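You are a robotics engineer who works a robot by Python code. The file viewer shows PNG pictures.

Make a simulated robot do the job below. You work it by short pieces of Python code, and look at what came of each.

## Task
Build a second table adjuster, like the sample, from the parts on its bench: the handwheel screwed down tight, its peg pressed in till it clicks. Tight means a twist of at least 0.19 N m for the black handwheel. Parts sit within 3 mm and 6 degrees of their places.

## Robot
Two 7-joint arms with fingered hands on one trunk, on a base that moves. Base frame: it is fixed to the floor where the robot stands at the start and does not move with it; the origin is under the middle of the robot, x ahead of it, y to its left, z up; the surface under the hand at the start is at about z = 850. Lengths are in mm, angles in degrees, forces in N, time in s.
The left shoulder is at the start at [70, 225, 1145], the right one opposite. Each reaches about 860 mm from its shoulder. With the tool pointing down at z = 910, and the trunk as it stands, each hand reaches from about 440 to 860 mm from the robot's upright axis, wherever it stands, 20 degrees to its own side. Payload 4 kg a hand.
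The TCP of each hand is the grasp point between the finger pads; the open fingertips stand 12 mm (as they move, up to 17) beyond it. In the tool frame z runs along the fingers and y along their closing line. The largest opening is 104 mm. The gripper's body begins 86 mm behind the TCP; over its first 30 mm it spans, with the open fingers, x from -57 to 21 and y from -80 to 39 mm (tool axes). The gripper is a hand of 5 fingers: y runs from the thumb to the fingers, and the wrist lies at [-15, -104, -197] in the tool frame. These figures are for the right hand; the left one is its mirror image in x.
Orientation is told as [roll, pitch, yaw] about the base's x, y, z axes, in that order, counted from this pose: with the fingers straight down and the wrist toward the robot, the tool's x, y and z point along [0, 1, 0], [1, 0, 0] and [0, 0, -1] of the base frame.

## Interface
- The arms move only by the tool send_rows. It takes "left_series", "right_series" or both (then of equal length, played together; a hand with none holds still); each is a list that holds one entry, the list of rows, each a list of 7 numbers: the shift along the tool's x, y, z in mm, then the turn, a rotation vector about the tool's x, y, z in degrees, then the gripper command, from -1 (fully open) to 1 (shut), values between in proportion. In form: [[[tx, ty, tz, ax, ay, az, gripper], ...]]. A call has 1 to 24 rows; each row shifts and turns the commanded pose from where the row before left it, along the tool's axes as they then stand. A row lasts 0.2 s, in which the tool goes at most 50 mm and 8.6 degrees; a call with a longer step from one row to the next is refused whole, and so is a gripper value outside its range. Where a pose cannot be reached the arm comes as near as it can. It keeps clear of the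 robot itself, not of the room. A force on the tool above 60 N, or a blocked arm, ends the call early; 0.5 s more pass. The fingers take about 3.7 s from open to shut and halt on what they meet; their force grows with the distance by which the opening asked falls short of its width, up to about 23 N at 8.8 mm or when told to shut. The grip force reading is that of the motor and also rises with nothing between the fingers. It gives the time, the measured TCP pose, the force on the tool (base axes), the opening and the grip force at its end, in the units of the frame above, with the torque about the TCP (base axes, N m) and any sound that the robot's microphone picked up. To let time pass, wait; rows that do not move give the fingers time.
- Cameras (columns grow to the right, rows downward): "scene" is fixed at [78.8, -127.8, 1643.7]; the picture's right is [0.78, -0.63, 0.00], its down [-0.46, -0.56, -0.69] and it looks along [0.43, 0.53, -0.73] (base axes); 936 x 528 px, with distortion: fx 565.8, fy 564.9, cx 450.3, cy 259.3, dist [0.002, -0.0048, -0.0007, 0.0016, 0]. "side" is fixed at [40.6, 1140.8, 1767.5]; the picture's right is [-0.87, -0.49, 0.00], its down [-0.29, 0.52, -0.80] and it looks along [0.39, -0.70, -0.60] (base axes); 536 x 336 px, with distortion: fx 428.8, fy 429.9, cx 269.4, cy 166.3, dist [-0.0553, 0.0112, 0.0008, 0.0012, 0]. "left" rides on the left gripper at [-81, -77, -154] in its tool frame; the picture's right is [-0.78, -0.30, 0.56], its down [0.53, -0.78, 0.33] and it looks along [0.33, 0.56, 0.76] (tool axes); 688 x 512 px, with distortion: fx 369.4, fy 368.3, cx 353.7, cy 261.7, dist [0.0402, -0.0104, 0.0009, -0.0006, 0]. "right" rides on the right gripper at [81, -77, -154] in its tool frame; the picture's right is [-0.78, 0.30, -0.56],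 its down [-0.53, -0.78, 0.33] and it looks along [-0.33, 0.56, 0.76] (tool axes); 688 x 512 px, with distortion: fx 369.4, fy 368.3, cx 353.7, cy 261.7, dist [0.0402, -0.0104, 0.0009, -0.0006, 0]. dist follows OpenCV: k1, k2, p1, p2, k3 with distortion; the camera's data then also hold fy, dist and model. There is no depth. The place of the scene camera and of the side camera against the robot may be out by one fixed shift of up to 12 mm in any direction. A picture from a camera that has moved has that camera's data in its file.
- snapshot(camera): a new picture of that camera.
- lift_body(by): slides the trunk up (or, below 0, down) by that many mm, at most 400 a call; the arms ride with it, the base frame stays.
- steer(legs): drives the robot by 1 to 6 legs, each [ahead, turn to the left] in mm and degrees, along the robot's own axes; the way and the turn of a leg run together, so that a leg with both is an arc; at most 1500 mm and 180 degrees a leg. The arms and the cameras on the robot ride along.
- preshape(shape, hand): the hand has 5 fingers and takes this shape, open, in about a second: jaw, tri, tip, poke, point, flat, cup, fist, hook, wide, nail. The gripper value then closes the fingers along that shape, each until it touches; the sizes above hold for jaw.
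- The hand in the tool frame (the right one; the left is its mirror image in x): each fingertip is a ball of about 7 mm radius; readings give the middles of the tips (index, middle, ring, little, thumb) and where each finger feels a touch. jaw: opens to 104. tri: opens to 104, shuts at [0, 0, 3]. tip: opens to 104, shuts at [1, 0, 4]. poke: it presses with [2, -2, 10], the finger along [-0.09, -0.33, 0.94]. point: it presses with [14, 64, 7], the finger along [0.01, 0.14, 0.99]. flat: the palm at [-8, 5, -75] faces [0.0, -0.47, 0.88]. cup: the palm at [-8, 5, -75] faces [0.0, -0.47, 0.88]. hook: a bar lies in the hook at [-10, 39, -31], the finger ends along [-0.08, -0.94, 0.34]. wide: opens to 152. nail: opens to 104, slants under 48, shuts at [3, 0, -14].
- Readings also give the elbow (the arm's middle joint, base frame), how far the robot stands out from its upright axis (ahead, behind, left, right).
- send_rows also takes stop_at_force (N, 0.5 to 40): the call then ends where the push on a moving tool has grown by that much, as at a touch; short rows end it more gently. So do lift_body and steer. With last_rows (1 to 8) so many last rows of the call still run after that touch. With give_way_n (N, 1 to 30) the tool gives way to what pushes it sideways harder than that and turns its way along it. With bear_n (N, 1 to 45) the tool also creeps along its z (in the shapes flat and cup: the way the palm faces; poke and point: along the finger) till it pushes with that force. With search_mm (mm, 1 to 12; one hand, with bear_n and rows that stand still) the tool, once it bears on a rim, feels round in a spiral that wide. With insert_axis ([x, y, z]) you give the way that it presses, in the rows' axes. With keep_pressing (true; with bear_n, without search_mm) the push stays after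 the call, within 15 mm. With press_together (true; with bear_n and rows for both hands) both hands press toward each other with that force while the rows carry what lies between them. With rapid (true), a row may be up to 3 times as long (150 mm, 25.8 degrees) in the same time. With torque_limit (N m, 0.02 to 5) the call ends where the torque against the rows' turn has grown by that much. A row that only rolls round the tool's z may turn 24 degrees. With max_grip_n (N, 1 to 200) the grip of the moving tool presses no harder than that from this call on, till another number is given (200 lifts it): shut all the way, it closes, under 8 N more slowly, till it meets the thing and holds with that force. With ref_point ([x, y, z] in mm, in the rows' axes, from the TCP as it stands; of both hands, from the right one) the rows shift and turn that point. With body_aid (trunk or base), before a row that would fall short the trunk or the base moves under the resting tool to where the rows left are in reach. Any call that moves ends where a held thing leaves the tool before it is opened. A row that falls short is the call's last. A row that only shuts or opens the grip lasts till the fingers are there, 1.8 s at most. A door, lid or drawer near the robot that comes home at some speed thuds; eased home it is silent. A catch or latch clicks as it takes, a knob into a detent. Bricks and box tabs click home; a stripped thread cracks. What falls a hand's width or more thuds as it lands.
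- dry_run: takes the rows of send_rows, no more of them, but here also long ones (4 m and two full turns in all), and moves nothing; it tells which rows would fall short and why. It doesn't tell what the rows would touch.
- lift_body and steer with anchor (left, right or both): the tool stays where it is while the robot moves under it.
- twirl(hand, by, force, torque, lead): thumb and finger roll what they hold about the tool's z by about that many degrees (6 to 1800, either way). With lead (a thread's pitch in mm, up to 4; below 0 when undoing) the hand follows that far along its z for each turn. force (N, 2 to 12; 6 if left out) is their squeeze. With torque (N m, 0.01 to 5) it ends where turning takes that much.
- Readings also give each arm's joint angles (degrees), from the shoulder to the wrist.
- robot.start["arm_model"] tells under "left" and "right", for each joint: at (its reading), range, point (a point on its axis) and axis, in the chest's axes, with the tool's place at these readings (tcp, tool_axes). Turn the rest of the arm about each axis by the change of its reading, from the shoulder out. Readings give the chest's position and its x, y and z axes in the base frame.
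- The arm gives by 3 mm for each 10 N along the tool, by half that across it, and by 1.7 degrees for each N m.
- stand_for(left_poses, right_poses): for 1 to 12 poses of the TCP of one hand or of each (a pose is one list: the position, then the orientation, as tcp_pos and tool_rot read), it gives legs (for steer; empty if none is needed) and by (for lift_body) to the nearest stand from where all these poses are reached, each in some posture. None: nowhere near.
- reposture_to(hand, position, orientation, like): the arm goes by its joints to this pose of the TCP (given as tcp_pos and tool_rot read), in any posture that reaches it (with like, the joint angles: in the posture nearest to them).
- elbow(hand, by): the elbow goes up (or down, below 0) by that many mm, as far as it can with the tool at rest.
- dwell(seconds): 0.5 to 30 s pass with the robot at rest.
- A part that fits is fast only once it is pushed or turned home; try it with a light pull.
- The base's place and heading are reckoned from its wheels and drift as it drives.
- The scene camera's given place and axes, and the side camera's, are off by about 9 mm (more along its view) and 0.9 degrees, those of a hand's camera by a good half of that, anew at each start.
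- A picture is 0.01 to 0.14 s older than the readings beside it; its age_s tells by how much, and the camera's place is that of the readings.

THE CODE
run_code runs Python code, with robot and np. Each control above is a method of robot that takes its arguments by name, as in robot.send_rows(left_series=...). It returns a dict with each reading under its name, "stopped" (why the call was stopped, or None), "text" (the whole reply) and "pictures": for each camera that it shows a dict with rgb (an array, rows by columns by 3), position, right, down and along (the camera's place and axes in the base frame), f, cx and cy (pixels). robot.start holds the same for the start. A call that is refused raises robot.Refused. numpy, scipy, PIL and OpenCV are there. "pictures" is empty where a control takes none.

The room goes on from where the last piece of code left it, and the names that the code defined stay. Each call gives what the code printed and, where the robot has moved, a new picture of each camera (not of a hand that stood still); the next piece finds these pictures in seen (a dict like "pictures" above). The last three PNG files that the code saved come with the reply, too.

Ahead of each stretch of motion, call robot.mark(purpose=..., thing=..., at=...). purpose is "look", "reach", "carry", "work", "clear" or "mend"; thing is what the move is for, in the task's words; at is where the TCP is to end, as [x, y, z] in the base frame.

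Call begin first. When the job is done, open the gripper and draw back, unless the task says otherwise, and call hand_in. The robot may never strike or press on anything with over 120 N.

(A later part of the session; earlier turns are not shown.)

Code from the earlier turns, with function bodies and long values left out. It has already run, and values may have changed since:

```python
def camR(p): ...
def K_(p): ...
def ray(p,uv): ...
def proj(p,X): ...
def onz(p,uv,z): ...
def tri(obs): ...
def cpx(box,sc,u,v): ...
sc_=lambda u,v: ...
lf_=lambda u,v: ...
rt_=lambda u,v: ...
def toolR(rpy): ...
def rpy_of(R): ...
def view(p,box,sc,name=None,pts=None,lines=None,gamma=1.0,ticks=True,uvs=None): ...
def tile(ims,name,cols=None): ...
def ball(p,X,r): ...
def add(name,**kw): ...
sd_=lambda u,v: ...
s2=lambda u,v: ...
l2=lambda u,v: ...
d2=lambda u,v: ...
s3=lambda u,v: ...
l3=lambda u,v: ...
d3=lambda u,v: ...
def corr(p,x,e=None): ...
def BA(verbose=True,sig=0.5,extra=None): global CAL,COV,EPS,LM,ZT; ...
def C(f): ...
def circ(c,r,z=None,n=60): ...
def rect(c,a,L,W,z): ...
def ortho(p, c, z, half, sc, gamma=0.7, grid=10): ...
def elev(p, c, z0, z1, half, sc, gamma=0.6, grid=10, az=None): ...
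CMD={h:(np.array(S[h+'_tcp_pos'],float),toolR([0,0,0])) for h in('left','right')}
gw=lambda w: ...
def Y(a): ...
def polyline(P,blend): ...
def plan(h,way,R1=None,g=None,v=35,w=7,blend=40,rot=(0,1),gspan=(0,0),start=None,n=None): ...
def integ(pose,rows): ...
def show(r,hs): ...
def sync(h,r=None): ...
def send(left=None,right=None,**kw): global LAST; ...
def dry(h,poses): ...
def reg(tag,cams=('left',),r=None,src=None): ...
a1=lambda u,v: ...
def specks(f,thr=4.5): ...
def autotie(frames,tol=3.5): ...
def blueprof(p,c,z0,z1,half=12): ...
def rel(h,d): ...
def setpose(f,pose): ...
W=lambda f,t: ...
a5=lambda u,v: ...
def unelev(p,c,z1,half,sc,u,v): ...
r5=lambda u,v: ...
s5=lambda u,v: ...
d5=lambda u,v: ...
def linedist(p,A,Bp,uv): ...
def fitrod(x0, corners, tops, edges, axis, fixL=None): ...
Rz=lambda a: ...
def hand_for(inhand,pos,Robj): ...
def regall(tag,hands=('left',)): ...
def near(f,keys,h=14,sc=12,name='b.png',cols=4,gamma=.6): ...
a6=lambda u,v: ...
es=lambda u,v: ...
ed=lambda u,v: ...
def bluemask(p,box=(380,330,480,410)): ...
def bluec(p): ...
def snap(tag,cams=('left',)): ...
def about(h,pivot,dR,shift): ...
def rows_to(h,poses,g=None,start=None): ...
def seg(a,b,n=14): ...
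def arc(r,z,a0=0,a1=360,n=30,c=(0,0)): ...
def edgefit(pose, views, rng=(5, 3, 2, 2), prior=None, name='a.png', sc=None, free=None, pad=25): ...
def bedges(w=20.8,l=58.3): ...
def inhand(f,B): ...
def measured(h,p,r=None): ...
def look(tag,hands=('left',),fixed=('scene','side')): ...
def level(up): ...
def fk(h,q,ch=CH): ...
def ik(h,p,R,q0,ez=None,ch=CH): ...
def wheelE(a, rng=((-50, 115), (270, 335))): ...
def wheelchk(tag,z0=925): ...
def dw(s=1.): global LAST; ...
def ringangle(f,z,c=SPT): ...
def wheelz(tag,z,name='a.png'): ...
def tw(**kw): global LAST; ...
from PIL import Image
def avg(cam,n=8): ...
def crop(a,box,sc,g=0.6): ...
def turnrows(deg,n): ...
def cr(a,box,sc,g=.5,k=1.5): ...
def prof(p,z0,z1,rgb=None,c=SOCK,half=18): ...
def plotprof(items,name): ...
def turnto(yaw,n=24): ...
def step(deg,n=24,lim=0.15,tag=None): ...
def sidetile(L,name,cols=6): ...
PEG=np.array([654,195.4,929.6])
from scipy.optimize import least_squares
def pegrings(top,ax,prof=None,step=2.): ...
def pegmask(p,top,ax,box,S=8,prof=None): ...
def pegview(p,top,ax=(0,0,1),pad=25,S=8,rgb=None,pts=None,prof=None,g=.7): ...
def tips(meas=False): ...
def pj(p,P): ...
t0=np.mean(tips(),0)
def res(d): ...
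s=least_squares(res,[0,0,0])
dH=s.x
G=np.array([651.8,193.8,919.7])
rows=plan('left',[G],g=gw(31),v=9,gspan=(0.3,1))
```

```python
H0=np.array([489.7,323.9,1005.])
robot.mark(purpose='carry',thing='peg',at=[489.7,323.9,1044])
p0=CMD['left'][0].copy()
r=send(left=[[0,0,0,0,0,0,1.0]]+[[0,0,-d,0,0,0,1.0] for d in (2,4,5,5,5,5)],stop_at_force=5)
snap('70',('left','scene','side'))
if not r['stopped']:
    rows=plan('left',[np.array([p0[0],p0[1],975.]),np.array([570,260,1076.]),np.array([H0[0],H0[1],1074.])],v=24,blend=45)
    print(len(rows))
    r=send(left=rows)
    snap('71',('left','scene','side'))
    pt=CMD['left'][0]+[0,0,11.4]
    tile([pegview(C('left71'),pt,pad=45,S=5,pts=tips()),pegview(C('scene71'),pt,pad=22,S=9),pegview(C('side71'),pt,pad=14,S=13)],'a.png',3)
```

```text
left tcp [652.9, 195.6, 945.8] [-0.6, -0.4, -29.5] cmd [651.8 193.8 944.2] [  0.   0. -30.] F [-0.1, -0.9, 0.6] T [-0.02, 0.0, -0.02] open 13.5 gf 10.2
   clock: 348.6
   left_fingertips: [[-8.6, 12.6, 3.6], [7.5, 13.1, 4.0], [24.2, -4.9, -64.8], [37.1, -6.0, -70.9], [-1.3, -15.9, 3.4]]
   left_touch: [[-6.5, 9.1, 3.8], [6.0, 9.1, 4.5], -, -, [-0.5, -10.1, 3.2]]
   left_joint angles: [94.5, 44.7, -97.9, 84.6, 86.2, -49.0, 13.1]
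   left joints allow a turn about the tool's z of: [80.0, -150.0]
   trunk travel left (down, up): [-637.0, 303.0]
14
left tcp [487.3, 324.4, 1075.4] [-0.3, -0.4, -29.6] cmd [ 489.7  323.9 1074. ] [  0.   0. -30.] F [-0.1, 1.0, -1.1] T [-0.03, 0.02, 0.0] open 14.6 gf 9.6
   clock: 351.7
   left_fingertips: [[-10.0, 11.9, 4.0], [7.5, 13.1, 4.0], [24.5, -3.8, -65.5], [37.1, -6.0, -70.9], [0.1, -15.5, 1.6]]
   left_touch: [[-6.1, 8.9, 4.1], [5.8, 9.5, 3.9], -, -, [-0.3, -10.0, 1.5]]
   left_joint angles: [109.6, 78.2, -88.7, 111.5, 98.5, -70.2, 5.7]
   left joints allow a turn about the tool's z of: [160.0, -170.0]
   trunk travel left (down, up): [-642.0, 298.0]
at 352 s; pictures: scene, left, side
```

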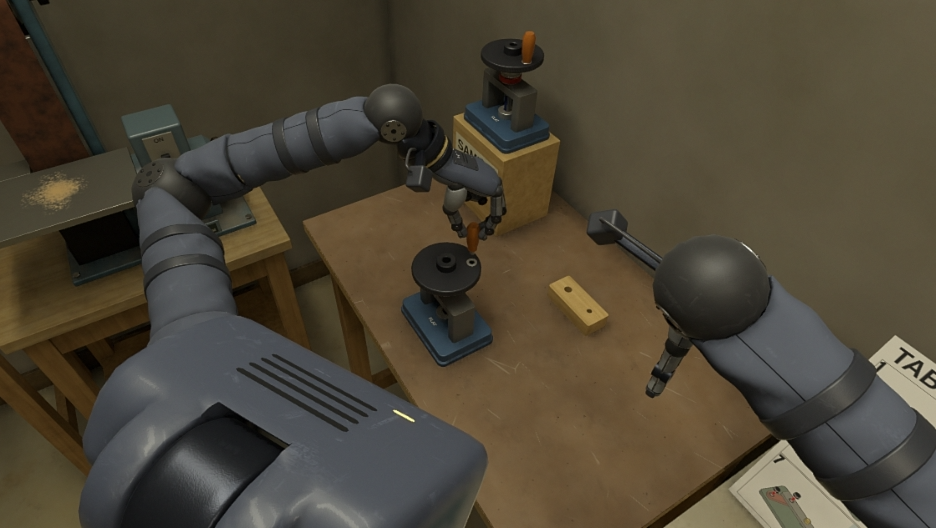

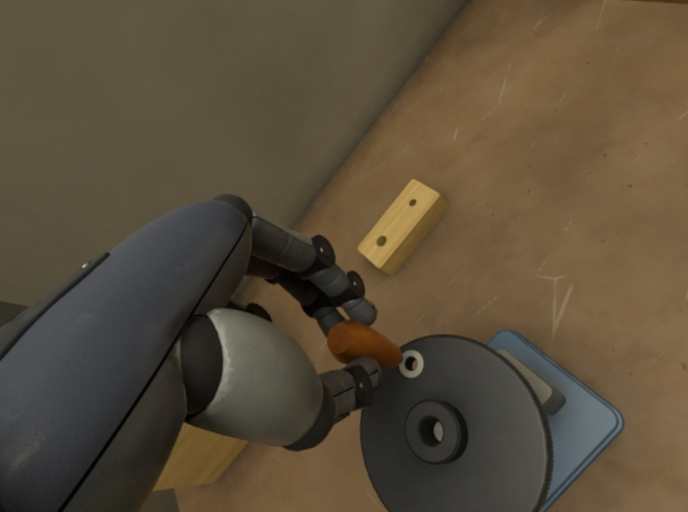

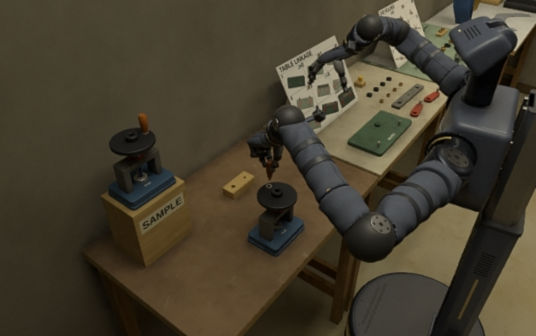

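```python
aL71=avg('left',8); aSc71=avg('scene',12); aSd71=avg('side',16)
def P_(k,a):
    p=dict(C(k)); p['rgb']=a.round().astype(np.uint8); return p
pl,ps,pd=P_('left71',aL71),P_('scene71',aSc71),P_('side71',aSd71)
tile([np.array(elev(p,H0,990,1100,20,9,.6,grid=10)) for p in (pl,ps,pd)],'c1.png',3)
for p in (pl,ps,pd):
    d=np.array(p['position'])-H0; print(np.degrees(np.arctan2(d[1],d[0]))%360, np.degrees(np.arctan2(d[2],np.hypot(d[0],d[1]))))
c0=np.array([653.2,195.6,900])
tile([np.array(elev(C(k),c0,870,970,20,9,.7,grid=10)) for k in ('left70','scene70','side70')],'c2.png',3)
Image.fromarray(cr(aL71,(315,300,440,395),10,.6,1.2)).save('c3.png')
```

```text
198.8920001420814 63.92733401554893
227.31682592877533 46.21948423369139
118.9593329036101 39.354585256585416
at 352 s; pictures: c1.png, c2.png, c3.png
```

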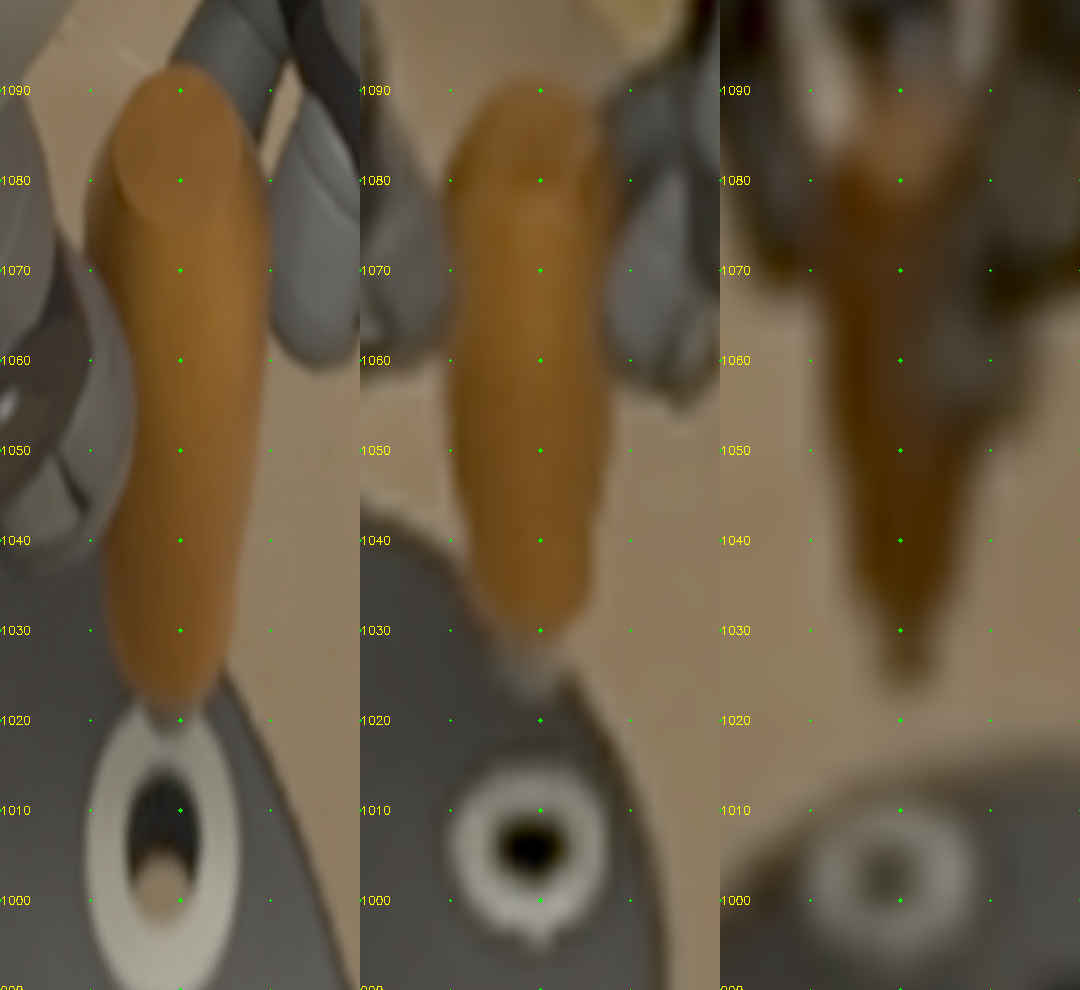

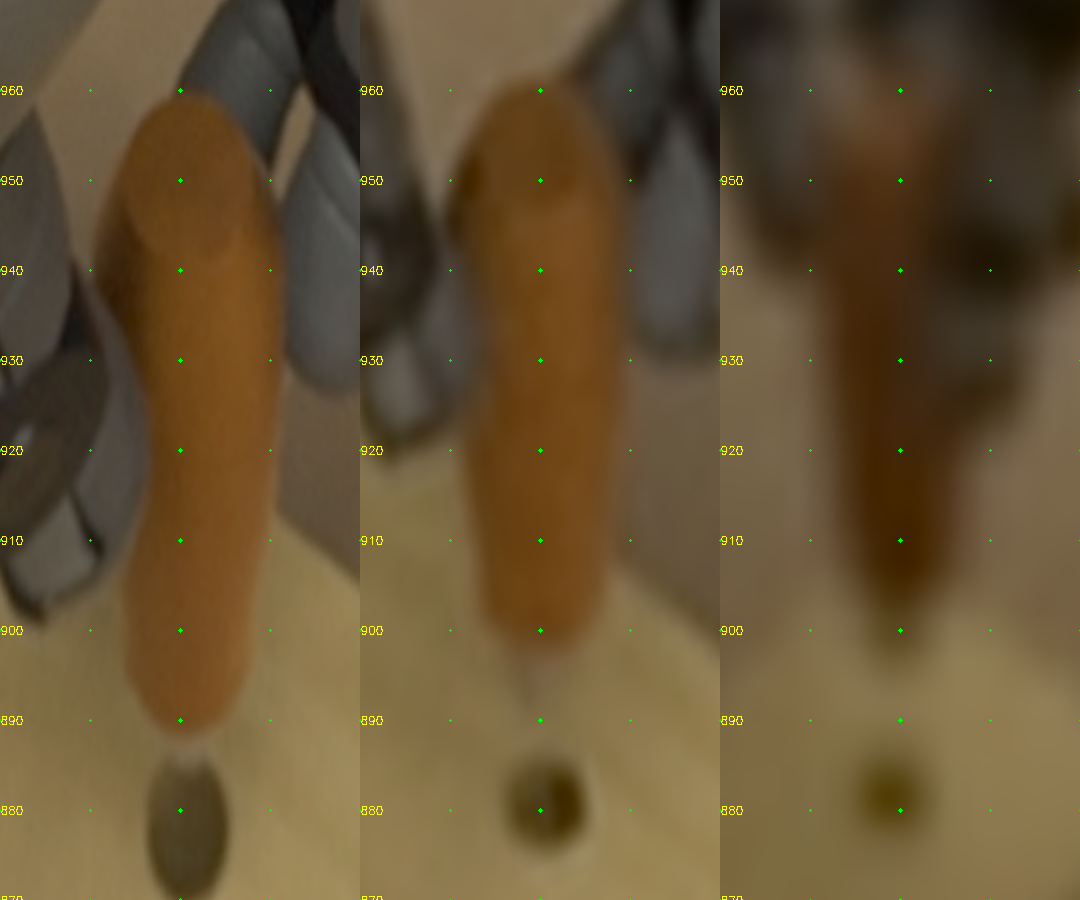

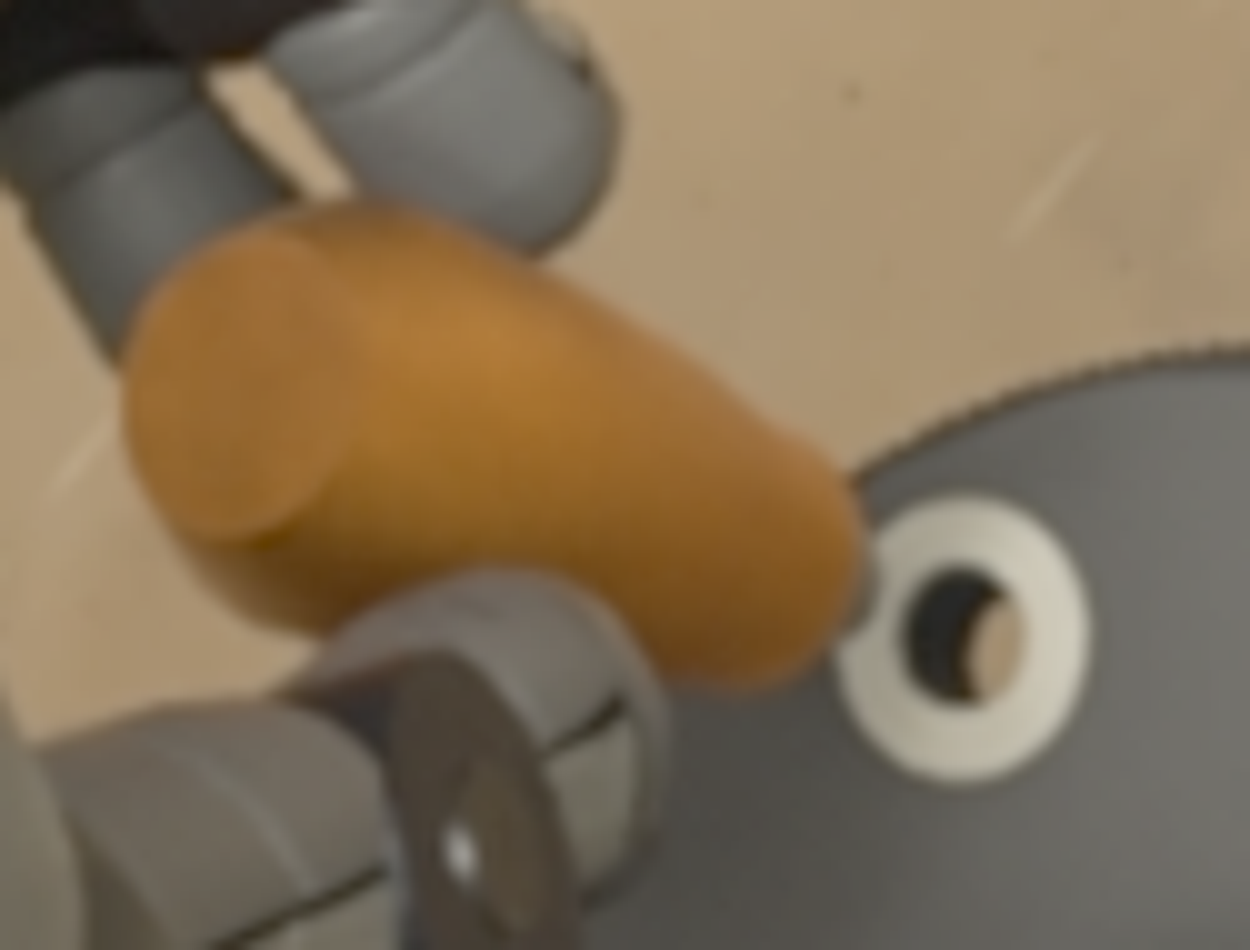

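```python
p0=CMD['left'][0].copy()
r=send(left=plan('left',[np.array([p0[0]+1.65,p0[1]+1.05,1055.5])],v=6))
snap('72',('left','scene','side'))
pl,ps,pd=P_('left72',avg('left',8)),P_('scene72',avg('scene',12)),P_('side72',avg('side',16))
tile([np.array(elev(p,H0,988,1078,18,11,.6,grid=10)) for p in (pl,ps,pd)],'d1.png',3)
```

```text
left tcp [490.6, 326.3, 1055.5] [-0.5, -0.3, -29.6] cmd [ 491.4  324.9 1055.5] [  0.   0. -30.] F [-0.2, 0.8, 0.5] T [-0.01, 0.05, 0.0] open 14.4 gf 9.9
   clock: 353.0
   left_fingertips: [[-8.9, 13.2, 4.1], [7.5, 13.1, 4.0], [24.5, -3.8, -65.5], [37.1, -6.0, -70.9], [0.2, -14.7, 3.4]]
   left_touch: [[-6.1, 8.3, 3.6], [5.3, 9.1, 4.0], -, -, [-0.7, -9.7, 2.6]]
   left_joint angles: [107.3, 79.0, -89.6, 112.0, 97.1, -67.6, 5.0]
   left joints allow a turn about the tool's z of: [170.0, -170.0]
   trunk travel left (down, up): [-642.0, 298.0]
at 353 s; pictures: scene, left, side, d1.png
```

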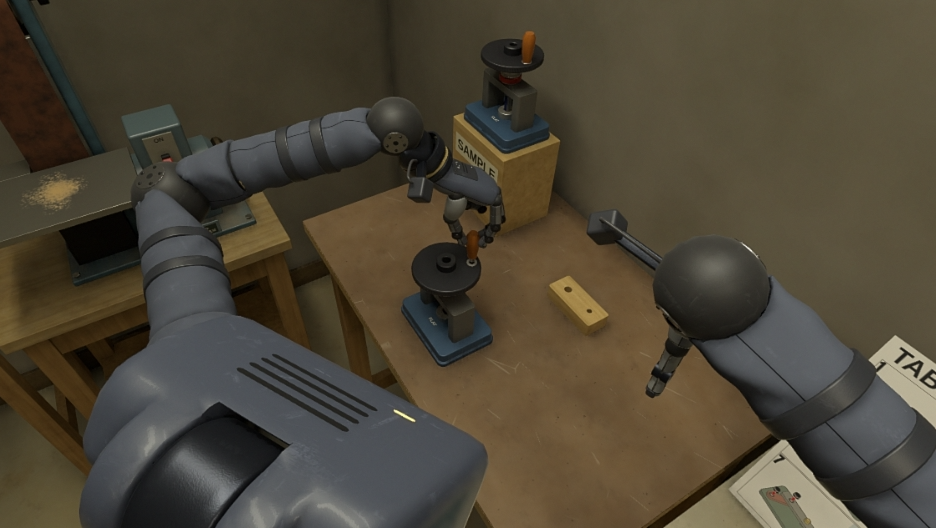

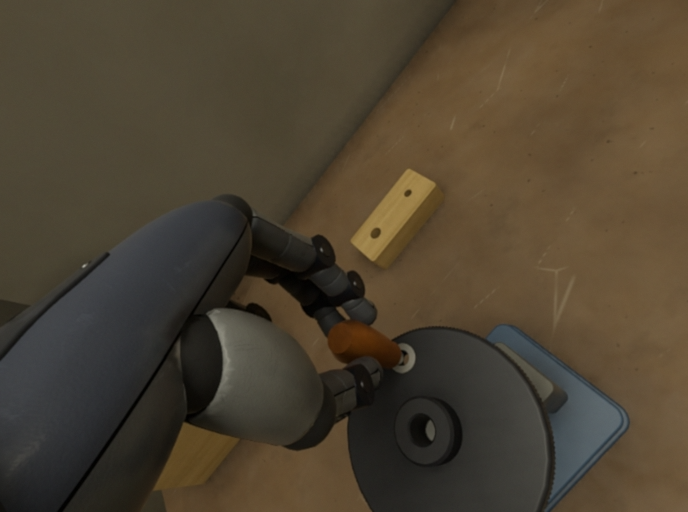

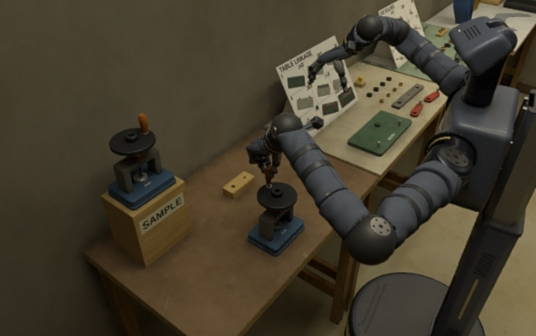

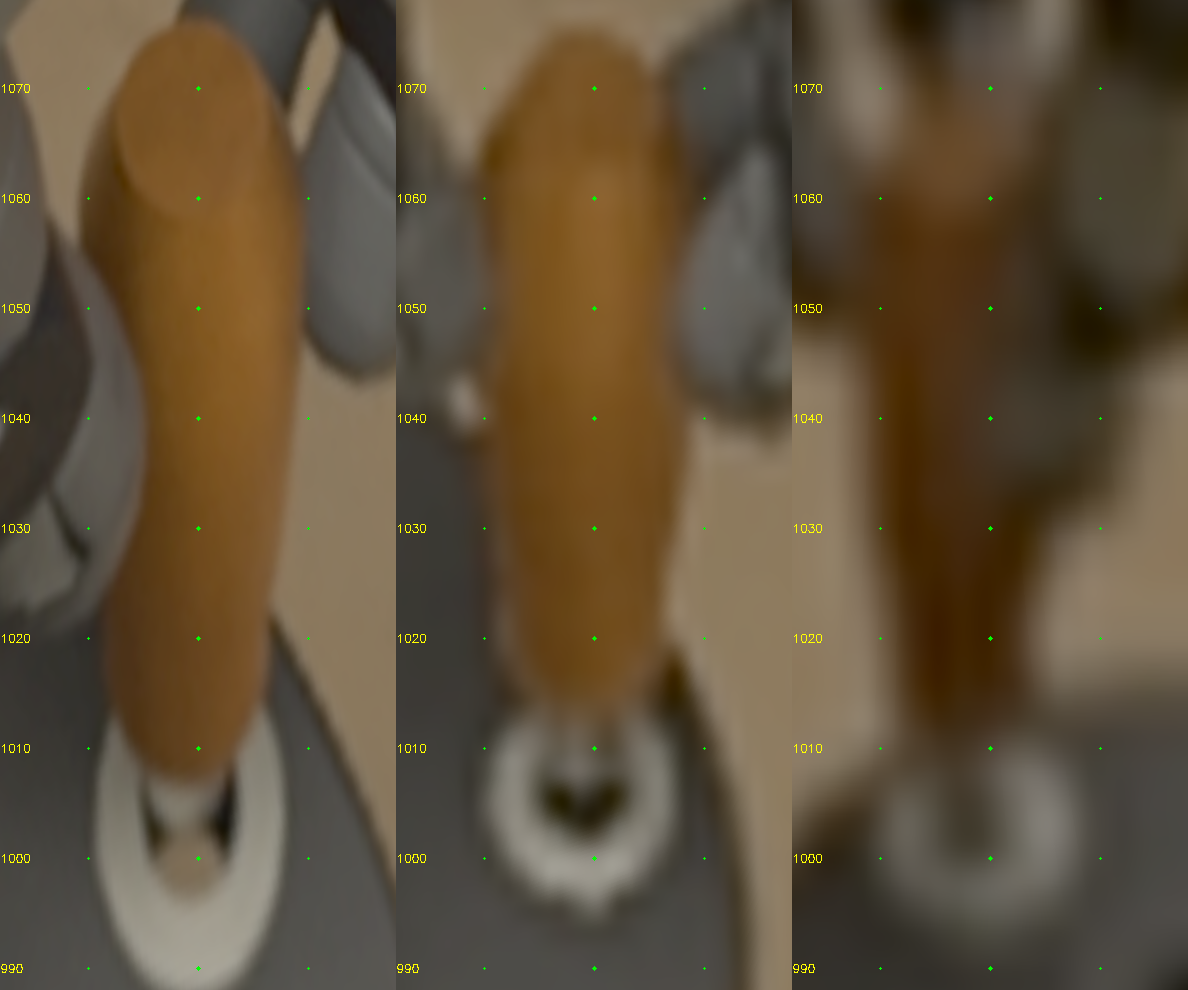

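```python
p0,R0=CMD['left'][0].copy(),CMD['left'][1].copy()
poses=[(p0+np.array([-0.6,-0.65,0])*min(1,k/2)+[0,0,-1.2*k],R0) for k in range(1,15)]
r=send(left=rows_to('left',poses),stop_at_force=3)
snap('73',('left','scene','side'))
pl,ps,pd=P_('left73',avg('left',6)),P_('scene73',avg('scene',10)),P_('side73',avg('side',12))
tile([np.array(elev(p,H0,988,1078,18,11,.6,grid=10)) for p in (pl,ps,pd)],'d2.png',3)
```

```text
STOPPED stopped in row 7 (left hand): the force on the tool changed by as much as was asked; the commanded pose now lies on the row's line, as far along as the tool got
left tcp [489.4, 326.1, 1050.9] [-0.5, -0.3, -29.6] cmd [ 489.4  326.1 1050.9] [ -0.5  -0.3 -29.6] F [0.5, 0.2, -0.4] T [0.0, -0.02, 0.0] open 14.4 gf 13.1
   clock: 355.0
   left_fingertips: [[-9.2, 11.4, 4.3], [9.1, 12.3, 4.1], [24.5, -3.8, -65.5], [37.1, -6.0, -70.9], [-0.9, -15.0, 3.3]]
   left_touch: [[-6.1, 9.0, 3.9], [6.7, 9.0, 3.9], -, -, [-1.6, -9.8, 1.9]]
   left_joint angles: [106.7, 79.3, -89.7, 112.6, 96.6, -66.9, 5.3]
   left joints allow a turn about the tool's z of: [170.0, -170.0]
   trunk travel left (down, up): [-640.0, 300.0]
   stopped in row 7 (left hand): the force on the tool changed by as much as was asked; the commanded pose now lies on the row's line, as far along as the tool got
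at 355 s; pictures: scene, left, side, d2.png
```

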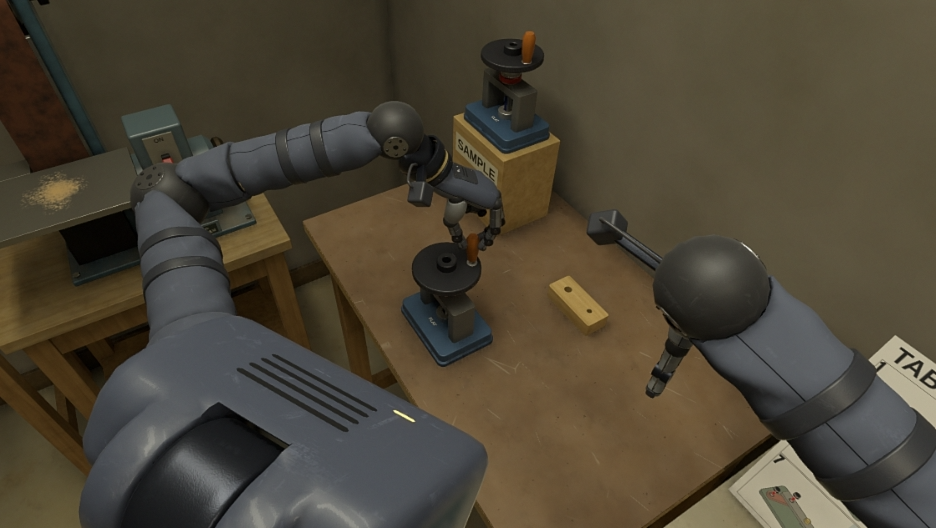

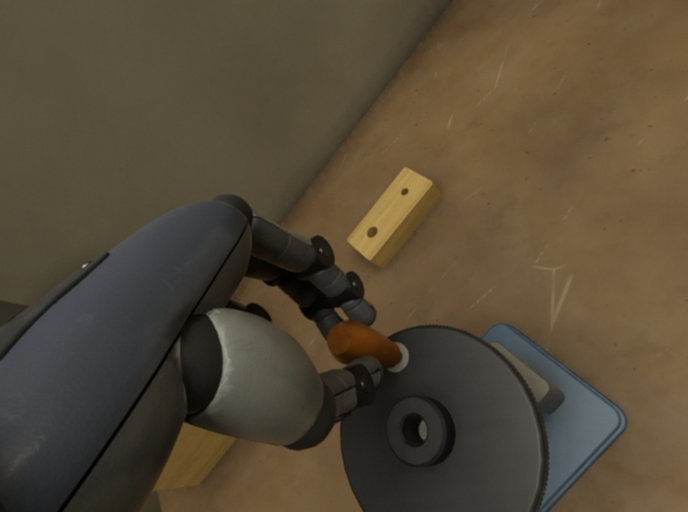

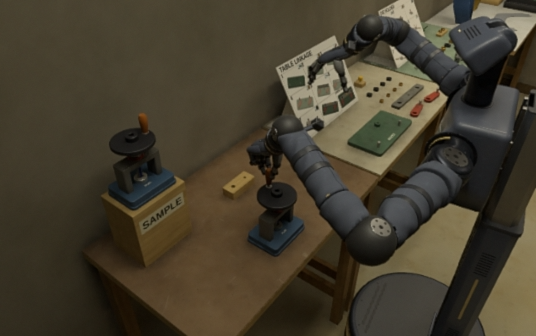

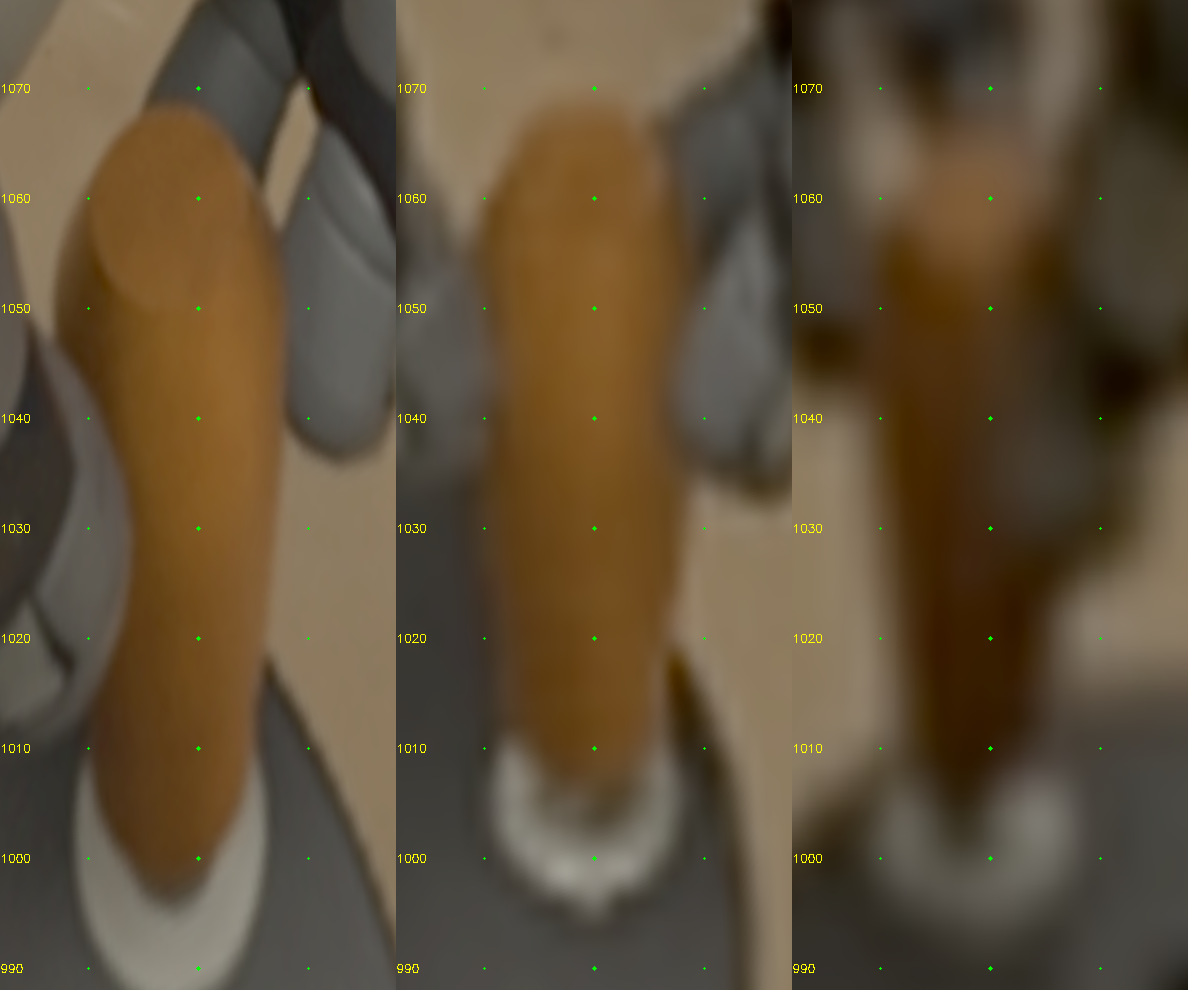

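```python
CMD['left']=(np.array([490.8,324.25,1050.6]),Y(-30))
robot.mark(purpose='work',thing='peg (press in till it clicks)',at=[490.8,324.2,1043])
r=send(left=[[0,0,0,0,0,0,1.0]]+[[0,0,0.8,0,0,0,1.0]]*15,stop_at_force=20,max_grip_n=200)
snap('74',('left','scene','side'))
pl,ps,pd=P_('left74',avg('left',6)),P_('scene74',avg('scene',10)),P_('side74',avg('side',12))
tile([np.array(elev(p,H0,988,1078,18,11,.6,grid=10)) for p in (pl,ps,pd)],'d3.png',3)
```

```text
left tcp [490.1, 326.1, 1043.9] [-0.3, -0.7, -29.7] cmd [ 490.8  324.2 1038.6] [  0.   0. -30.] F [-1.3, 0.0, 12.7] T [-0.01, 0.06, -0.02] open 11.9 gf 23.0
   clock: 358.6
   left_fingertips: [[-9.0, 11.8, 3.4], [9.1, 12.3, 4.1], [24.5, -3.8, -65.5], [37.1, -6.0, -70.9], [-0.1, -12.7, 3.0]]
   left_touch: [[-7.7, 8.3, 2.2], [6.3, 9.5, 4.0], -, -, [0.4, -9.8, 2.8]]
   left_joint angles: [105.6, 79.5, -89.8, 112.9, 95.9, -65.5, 5.2]
   left joints allow a turn about the tool's z of: [170.0, -170.0]
   trunk travel left (down, up): [-640.0, 300.0]
at 359 s; pictures: scene, left, side, d3.png
```

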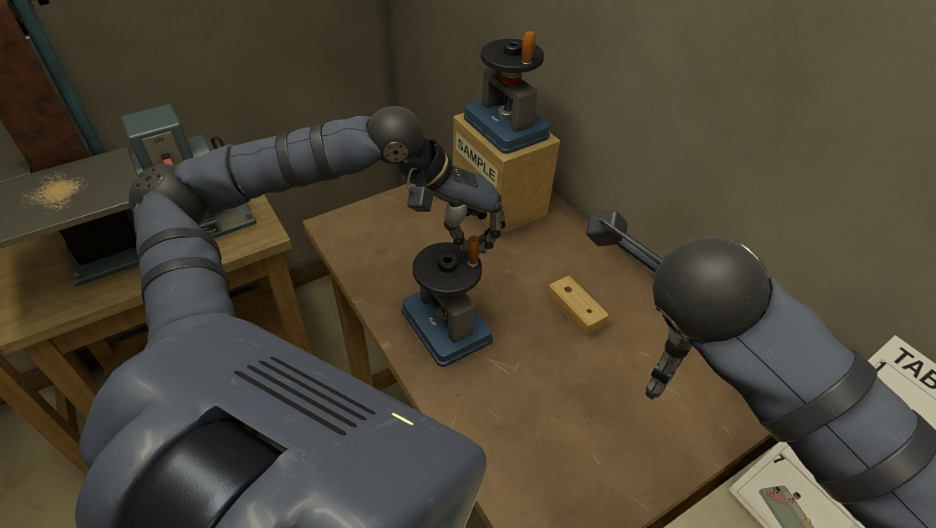

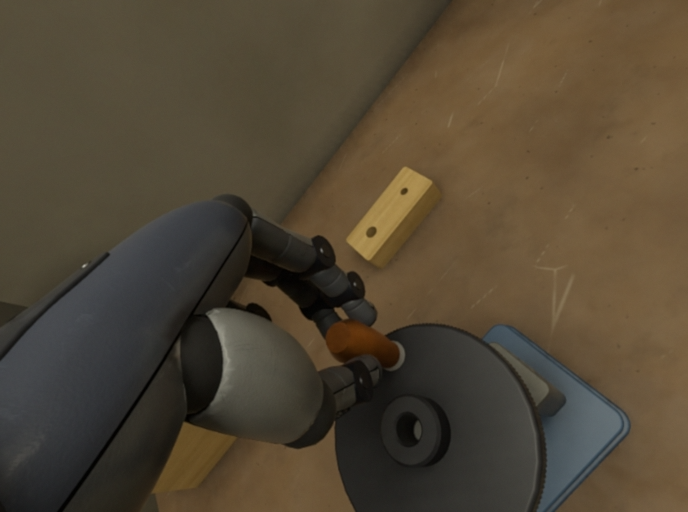

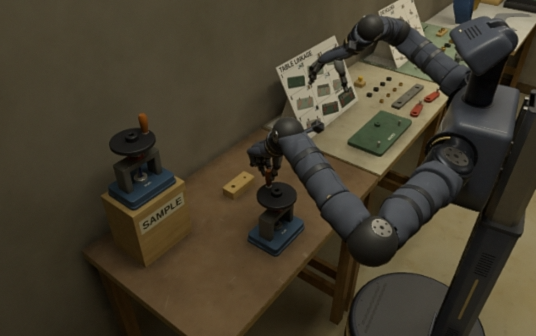

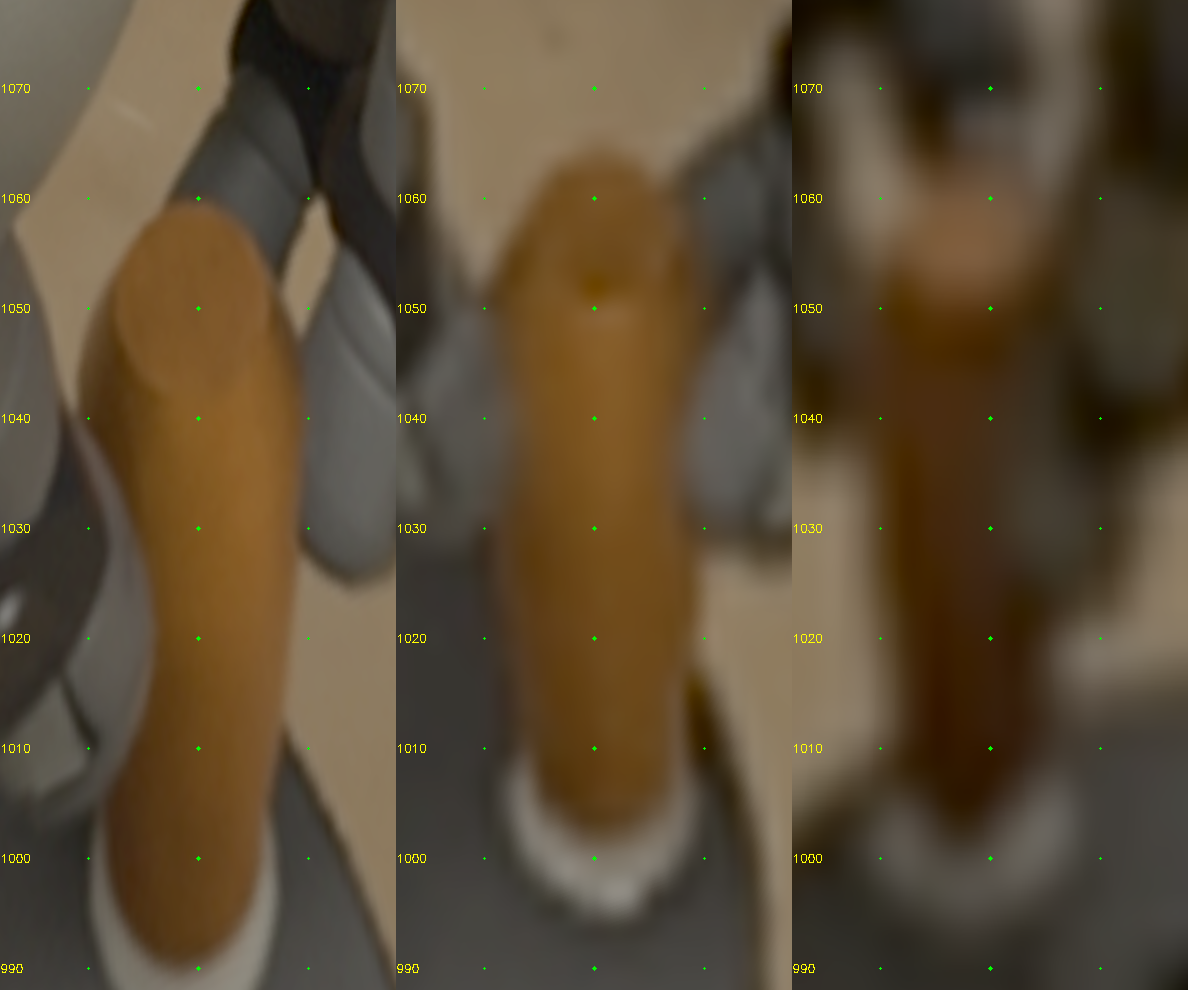

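```python
r=send(left=[[0,0,0.8,0,0,0,1.0]]*8,stop_at_force=20)
print([l for l in r['text'].split('\n') if 'click' in l or 'sound' in l or 'heard' in l])
snap('75',('left','scene','side'))
pl,ps,pd=P_('left75',avg('left',6)),P_('scene75',avg('scene',10)),P_('side75',avg('side',12))
tile([np.array(elev(p,H0,980,1070,18,11,.6,grid=10)) for p in (pl,ps,pd)],'d4.png',3)
```

```text
left tcp [489.9, 325.6, 1040.4] [-0.2, -0.7, -29.7] cmd [ 490.8  324.2 1032.2] [  0.   0. -30.] F [-0.1, -1.2, 13.4] T [-0.01, 0.01, 0.02] open 12.0 gf 23.1
   clock: 360.4
   left_fingertips: [[-9.0, 11.8, 3.4], [8.8, 13.9, 4.4], [24.5, -3.8, -65.5], [37.1, -6.0, -70.9], [-0.4, -14.1, 2.4]]
   left_touch: [[-6.0, 8.4, 3.3], [7.0, 9.1, 4.1], -, -, [-0.1, -8.7, 2.5]]
   left_joint angles: [105.0, 79.8, -90.0, 113.1, 95.5, -64.8, 5.1]
   left joints allow a turn about the tool's z of: [170.0, -170.0]
   trunk travel left (down, up): [-640.0, 300.0]
   heard: snap
['heard: snap']
at 360 s; pictures: scene, left, side, d4.png
```

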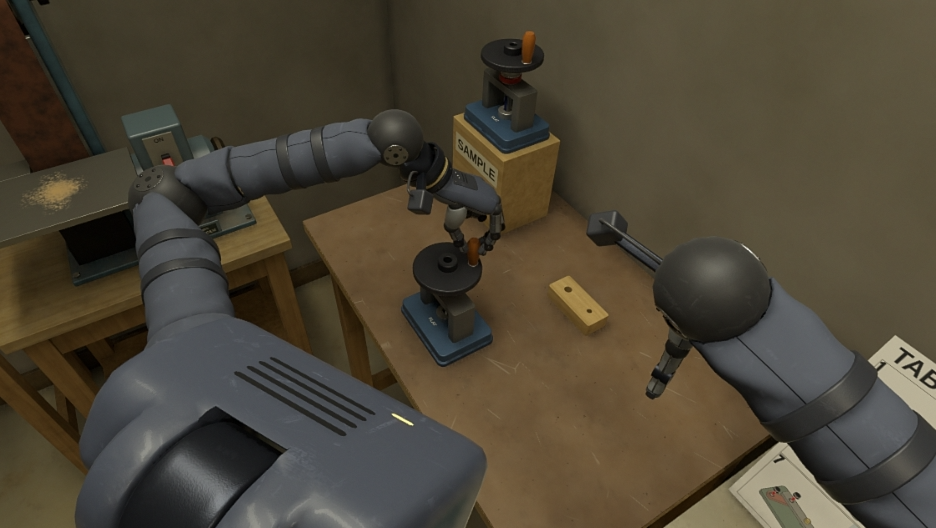

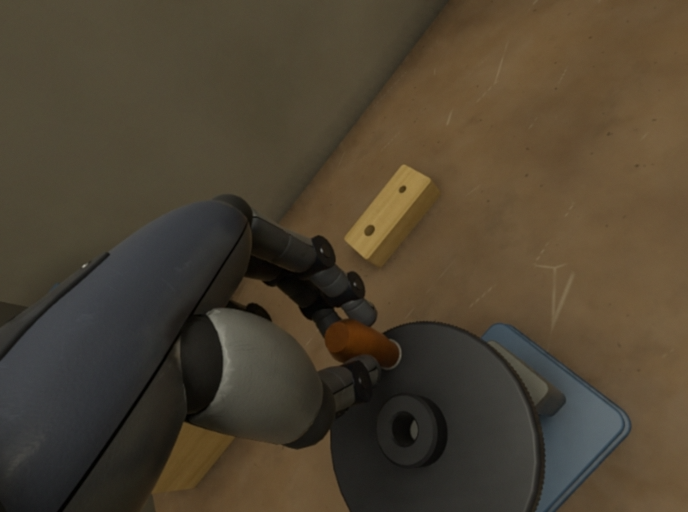

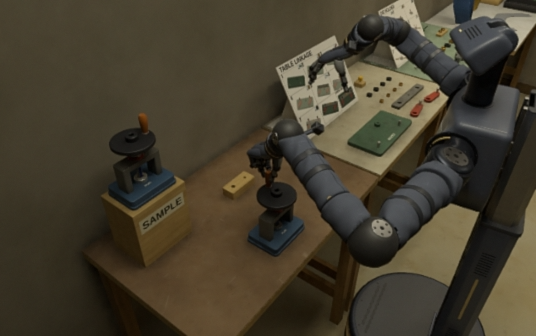

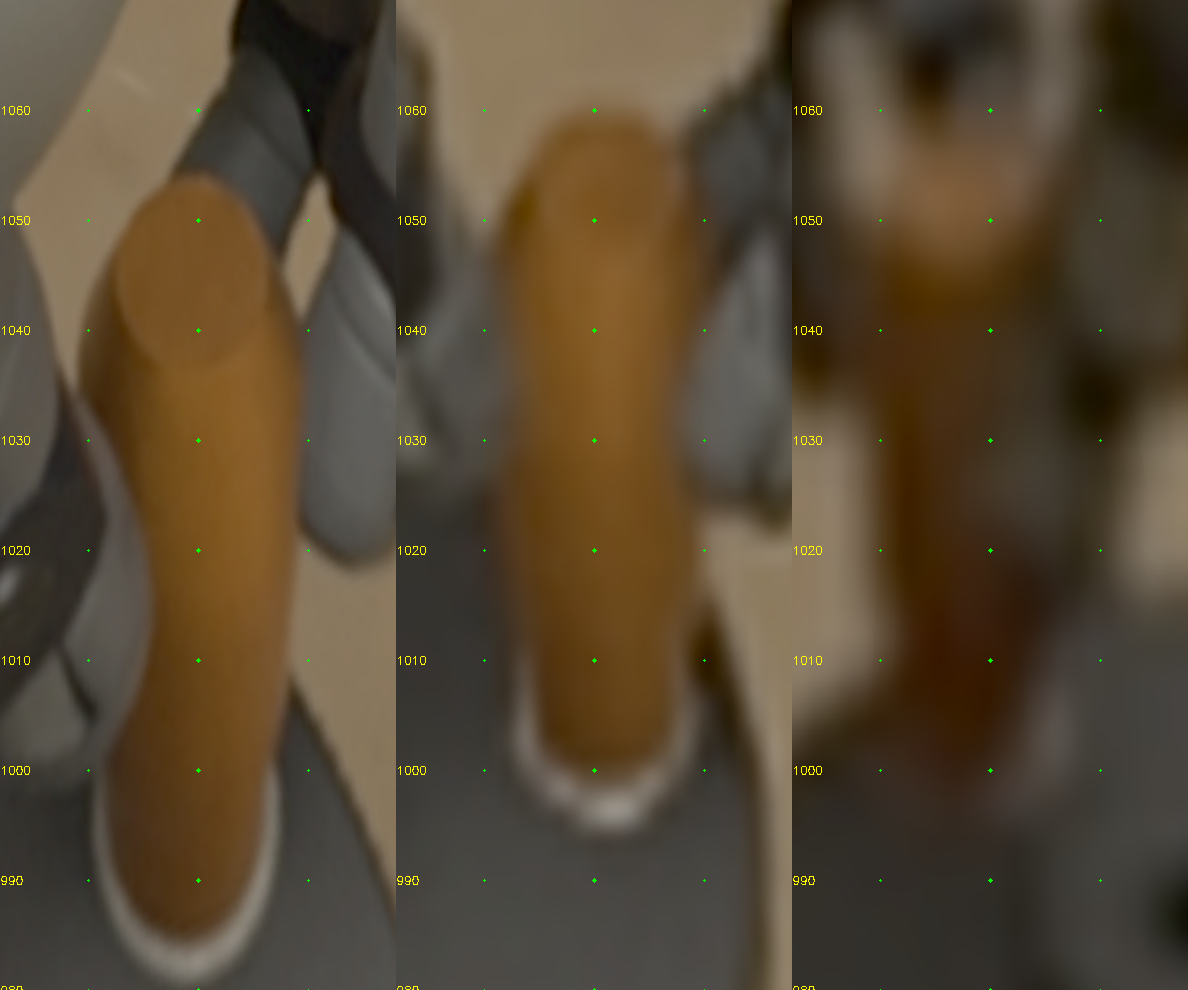

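```python
robot.mark(purpose='work',thing='peg (light pull to check)',at=[490.8,324.2,1042])
r=send(left=[[0,0,-0.9,0,0,0,1.0]]*8+[[0,0,0,0,0,0,1.0]]*2,stop_at_force=17)
look('76'); snap('76b',('scene','side'))
aSc76,aSd76=avg('scene',10),avg('side',12)
pl,ps,pd=P_('left76',avg('left',6)),P_('scene76b',aSc76),P_('side76b',aSd76)
tile([np.array(elev(p,H0,980,1070,18,11,.6,grid=10)) for p in (pl,ps,pd)],'d5.png',3)
```

```text
left tcp [490.4, 324.6, 1041.5] [-0.3, -0.4, -29.6] cmd [ 490.8  324.2 1039.4] [  0.   0. -30.] F [0.5, 1.0, 4.3] T [0.06, 0.01, 0.03] open 11.6 gf 22.7
   clock: 362.6
   left_mean force: [0.63, -0.46, 4.45]
   left_fingertips: [[-10.2, 11.3, 2.6], [8.8, 13.9, 4.4], [24.5, -3.8, -65.5], [37.1, -6.0, -70.9], [-0.4, -14.1, 2.4]]
   left_touch: [[-7.5, 8.5, 2.8], [6.9, 9.4, 4.5], -, -, [-0.7, -9.2, 2.2]]
   left_joint angles: [105.2, 79.7, -89.8, 113.2, 95.6, -65.4, 5.4]
   left joints allow a turn about the tool's z of: [170.0, -170.0]
   trunk travel left (down, up): [-640.0, 300.0]
left measured [ 493.   310.8 1042.3] [ -0.4  -0.4 -14.6]
at 363 s; pictures: scene, side, d5.png
```

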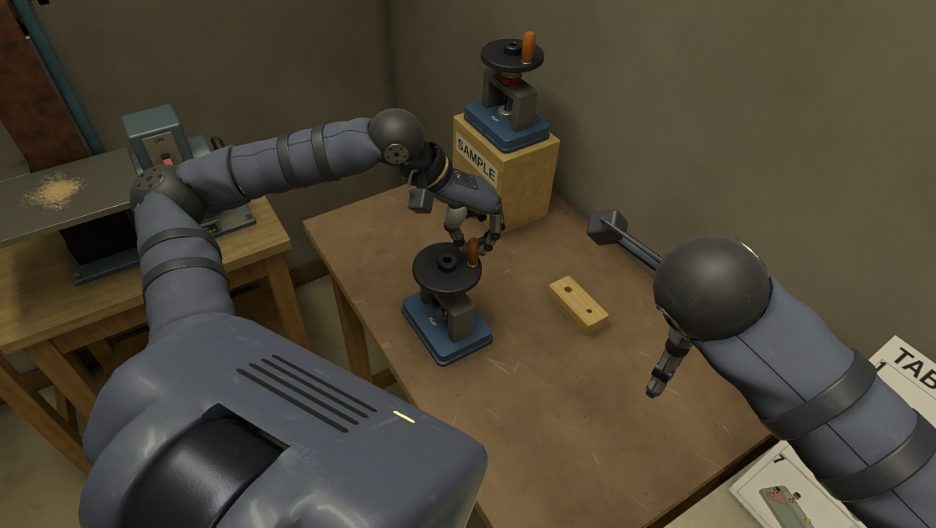

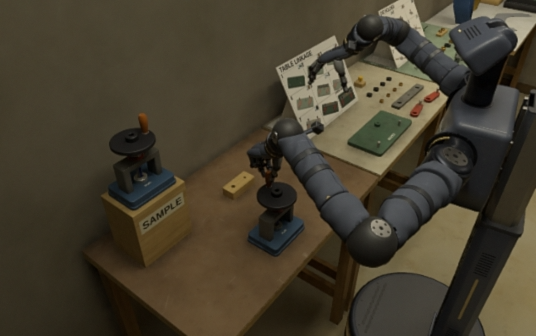

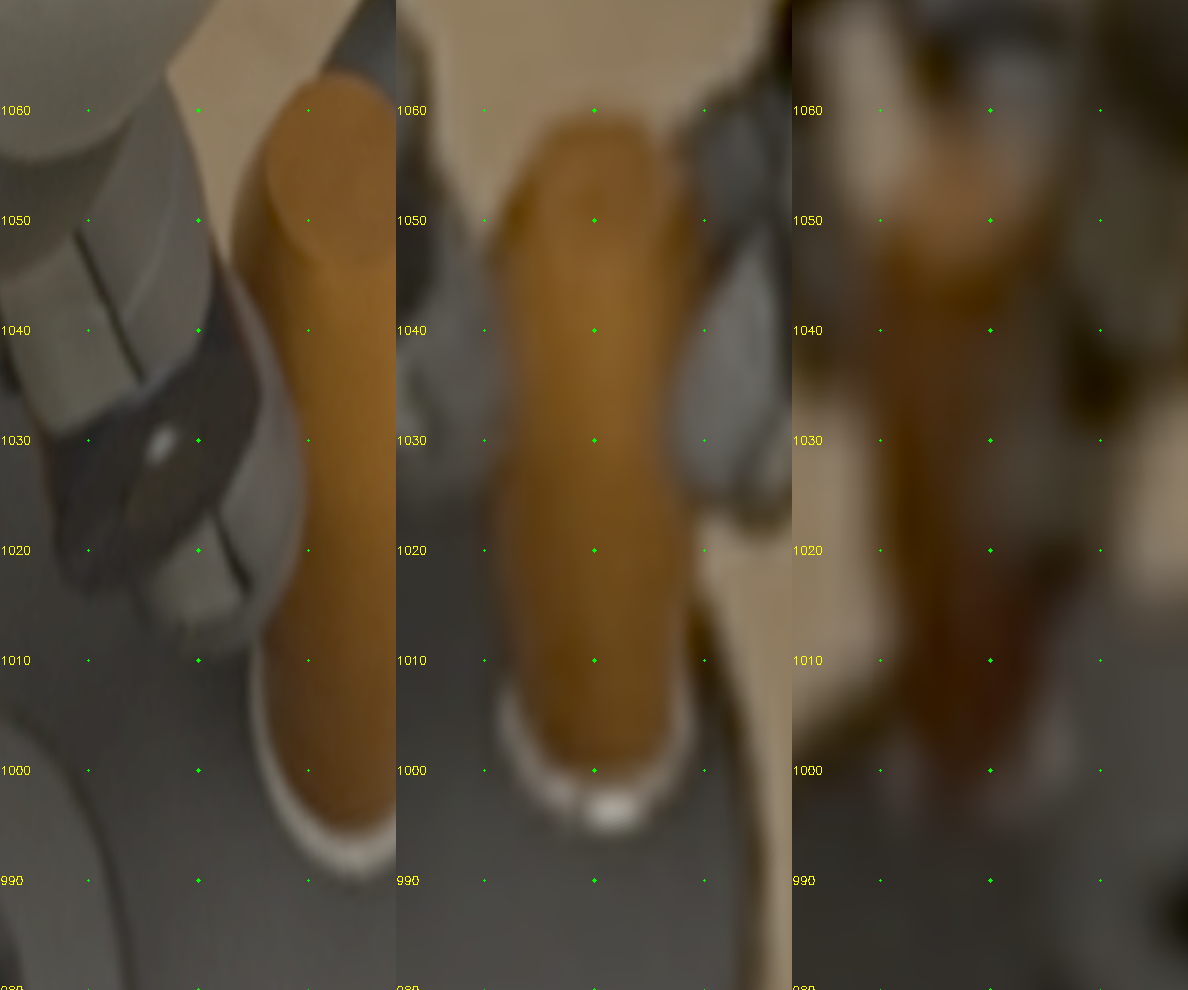

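```python
import types
def gn(f):
    out=set()
    def rec(c):
        out.update(c.co_names)
        for k in c.co_consts:
            if isinstance(k,types.CodeType): rec(k)
    rec(f.__code__)
    return sorted(n for n in out if n in globals())
for f in (toolR,Y,rpy_of,Rz,plan,rows_to,send,snap,look,C,ringangle,gw,wheelz): print(f.__name__,gn(f))
print(R0)
R0=np.array([[0,1,0],[1,0,0],[0,0,-1.]])
print(np.round(Y(-30),2).tolist(), np.round(CMD['left'][1],2).tolist())
```

```text
toolR ['R0', 'Rot']
Y ['toolR']
rpy_of ['R0', 'Rot']
<lambda> ['Rot']
plan ['CMD', 'GR', 'Rot', 'np', 'polyline']
rows_to ['CMD', 'GR', 'Rot', 'np']
send ['CMD', 'GR', 'LAST', 'LOG', 'integ', 'items', 'robot', 'show', 'sync']
snap ['CMD', 'FR', 'FUSED', 'LAST', 'RD', 'robot', 'setpose']
look ['FR', 'FUSED', 'measured', 'rpy_of', 'setpose', 'snap']
C ['CAL', 'EPS', 'FR', 'corr']
ringangle ['C', 'circ', 'map_coordinates', 'ndi', 'np', 'proj']
<lambda> ['np']
wheelz ['C', 'arc', 'edgefit', 'np', 'ringangle']
[[ 0.5  0.9  0. ]
 [ 0.9 -0.5 -0. ]
 [ 0.  -0.  -1. ]]
[[0.5, 0.87, 0.0], [0.87, -0.5, 0.0], [0.0, 0.0, -1.0]] [[0.87, 0.5, -0.0], [0.5, -0.87, -0.0], [0.0, -0.0, -1.0]]
at 363 s; pictures: none, as the robot has not moved
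```

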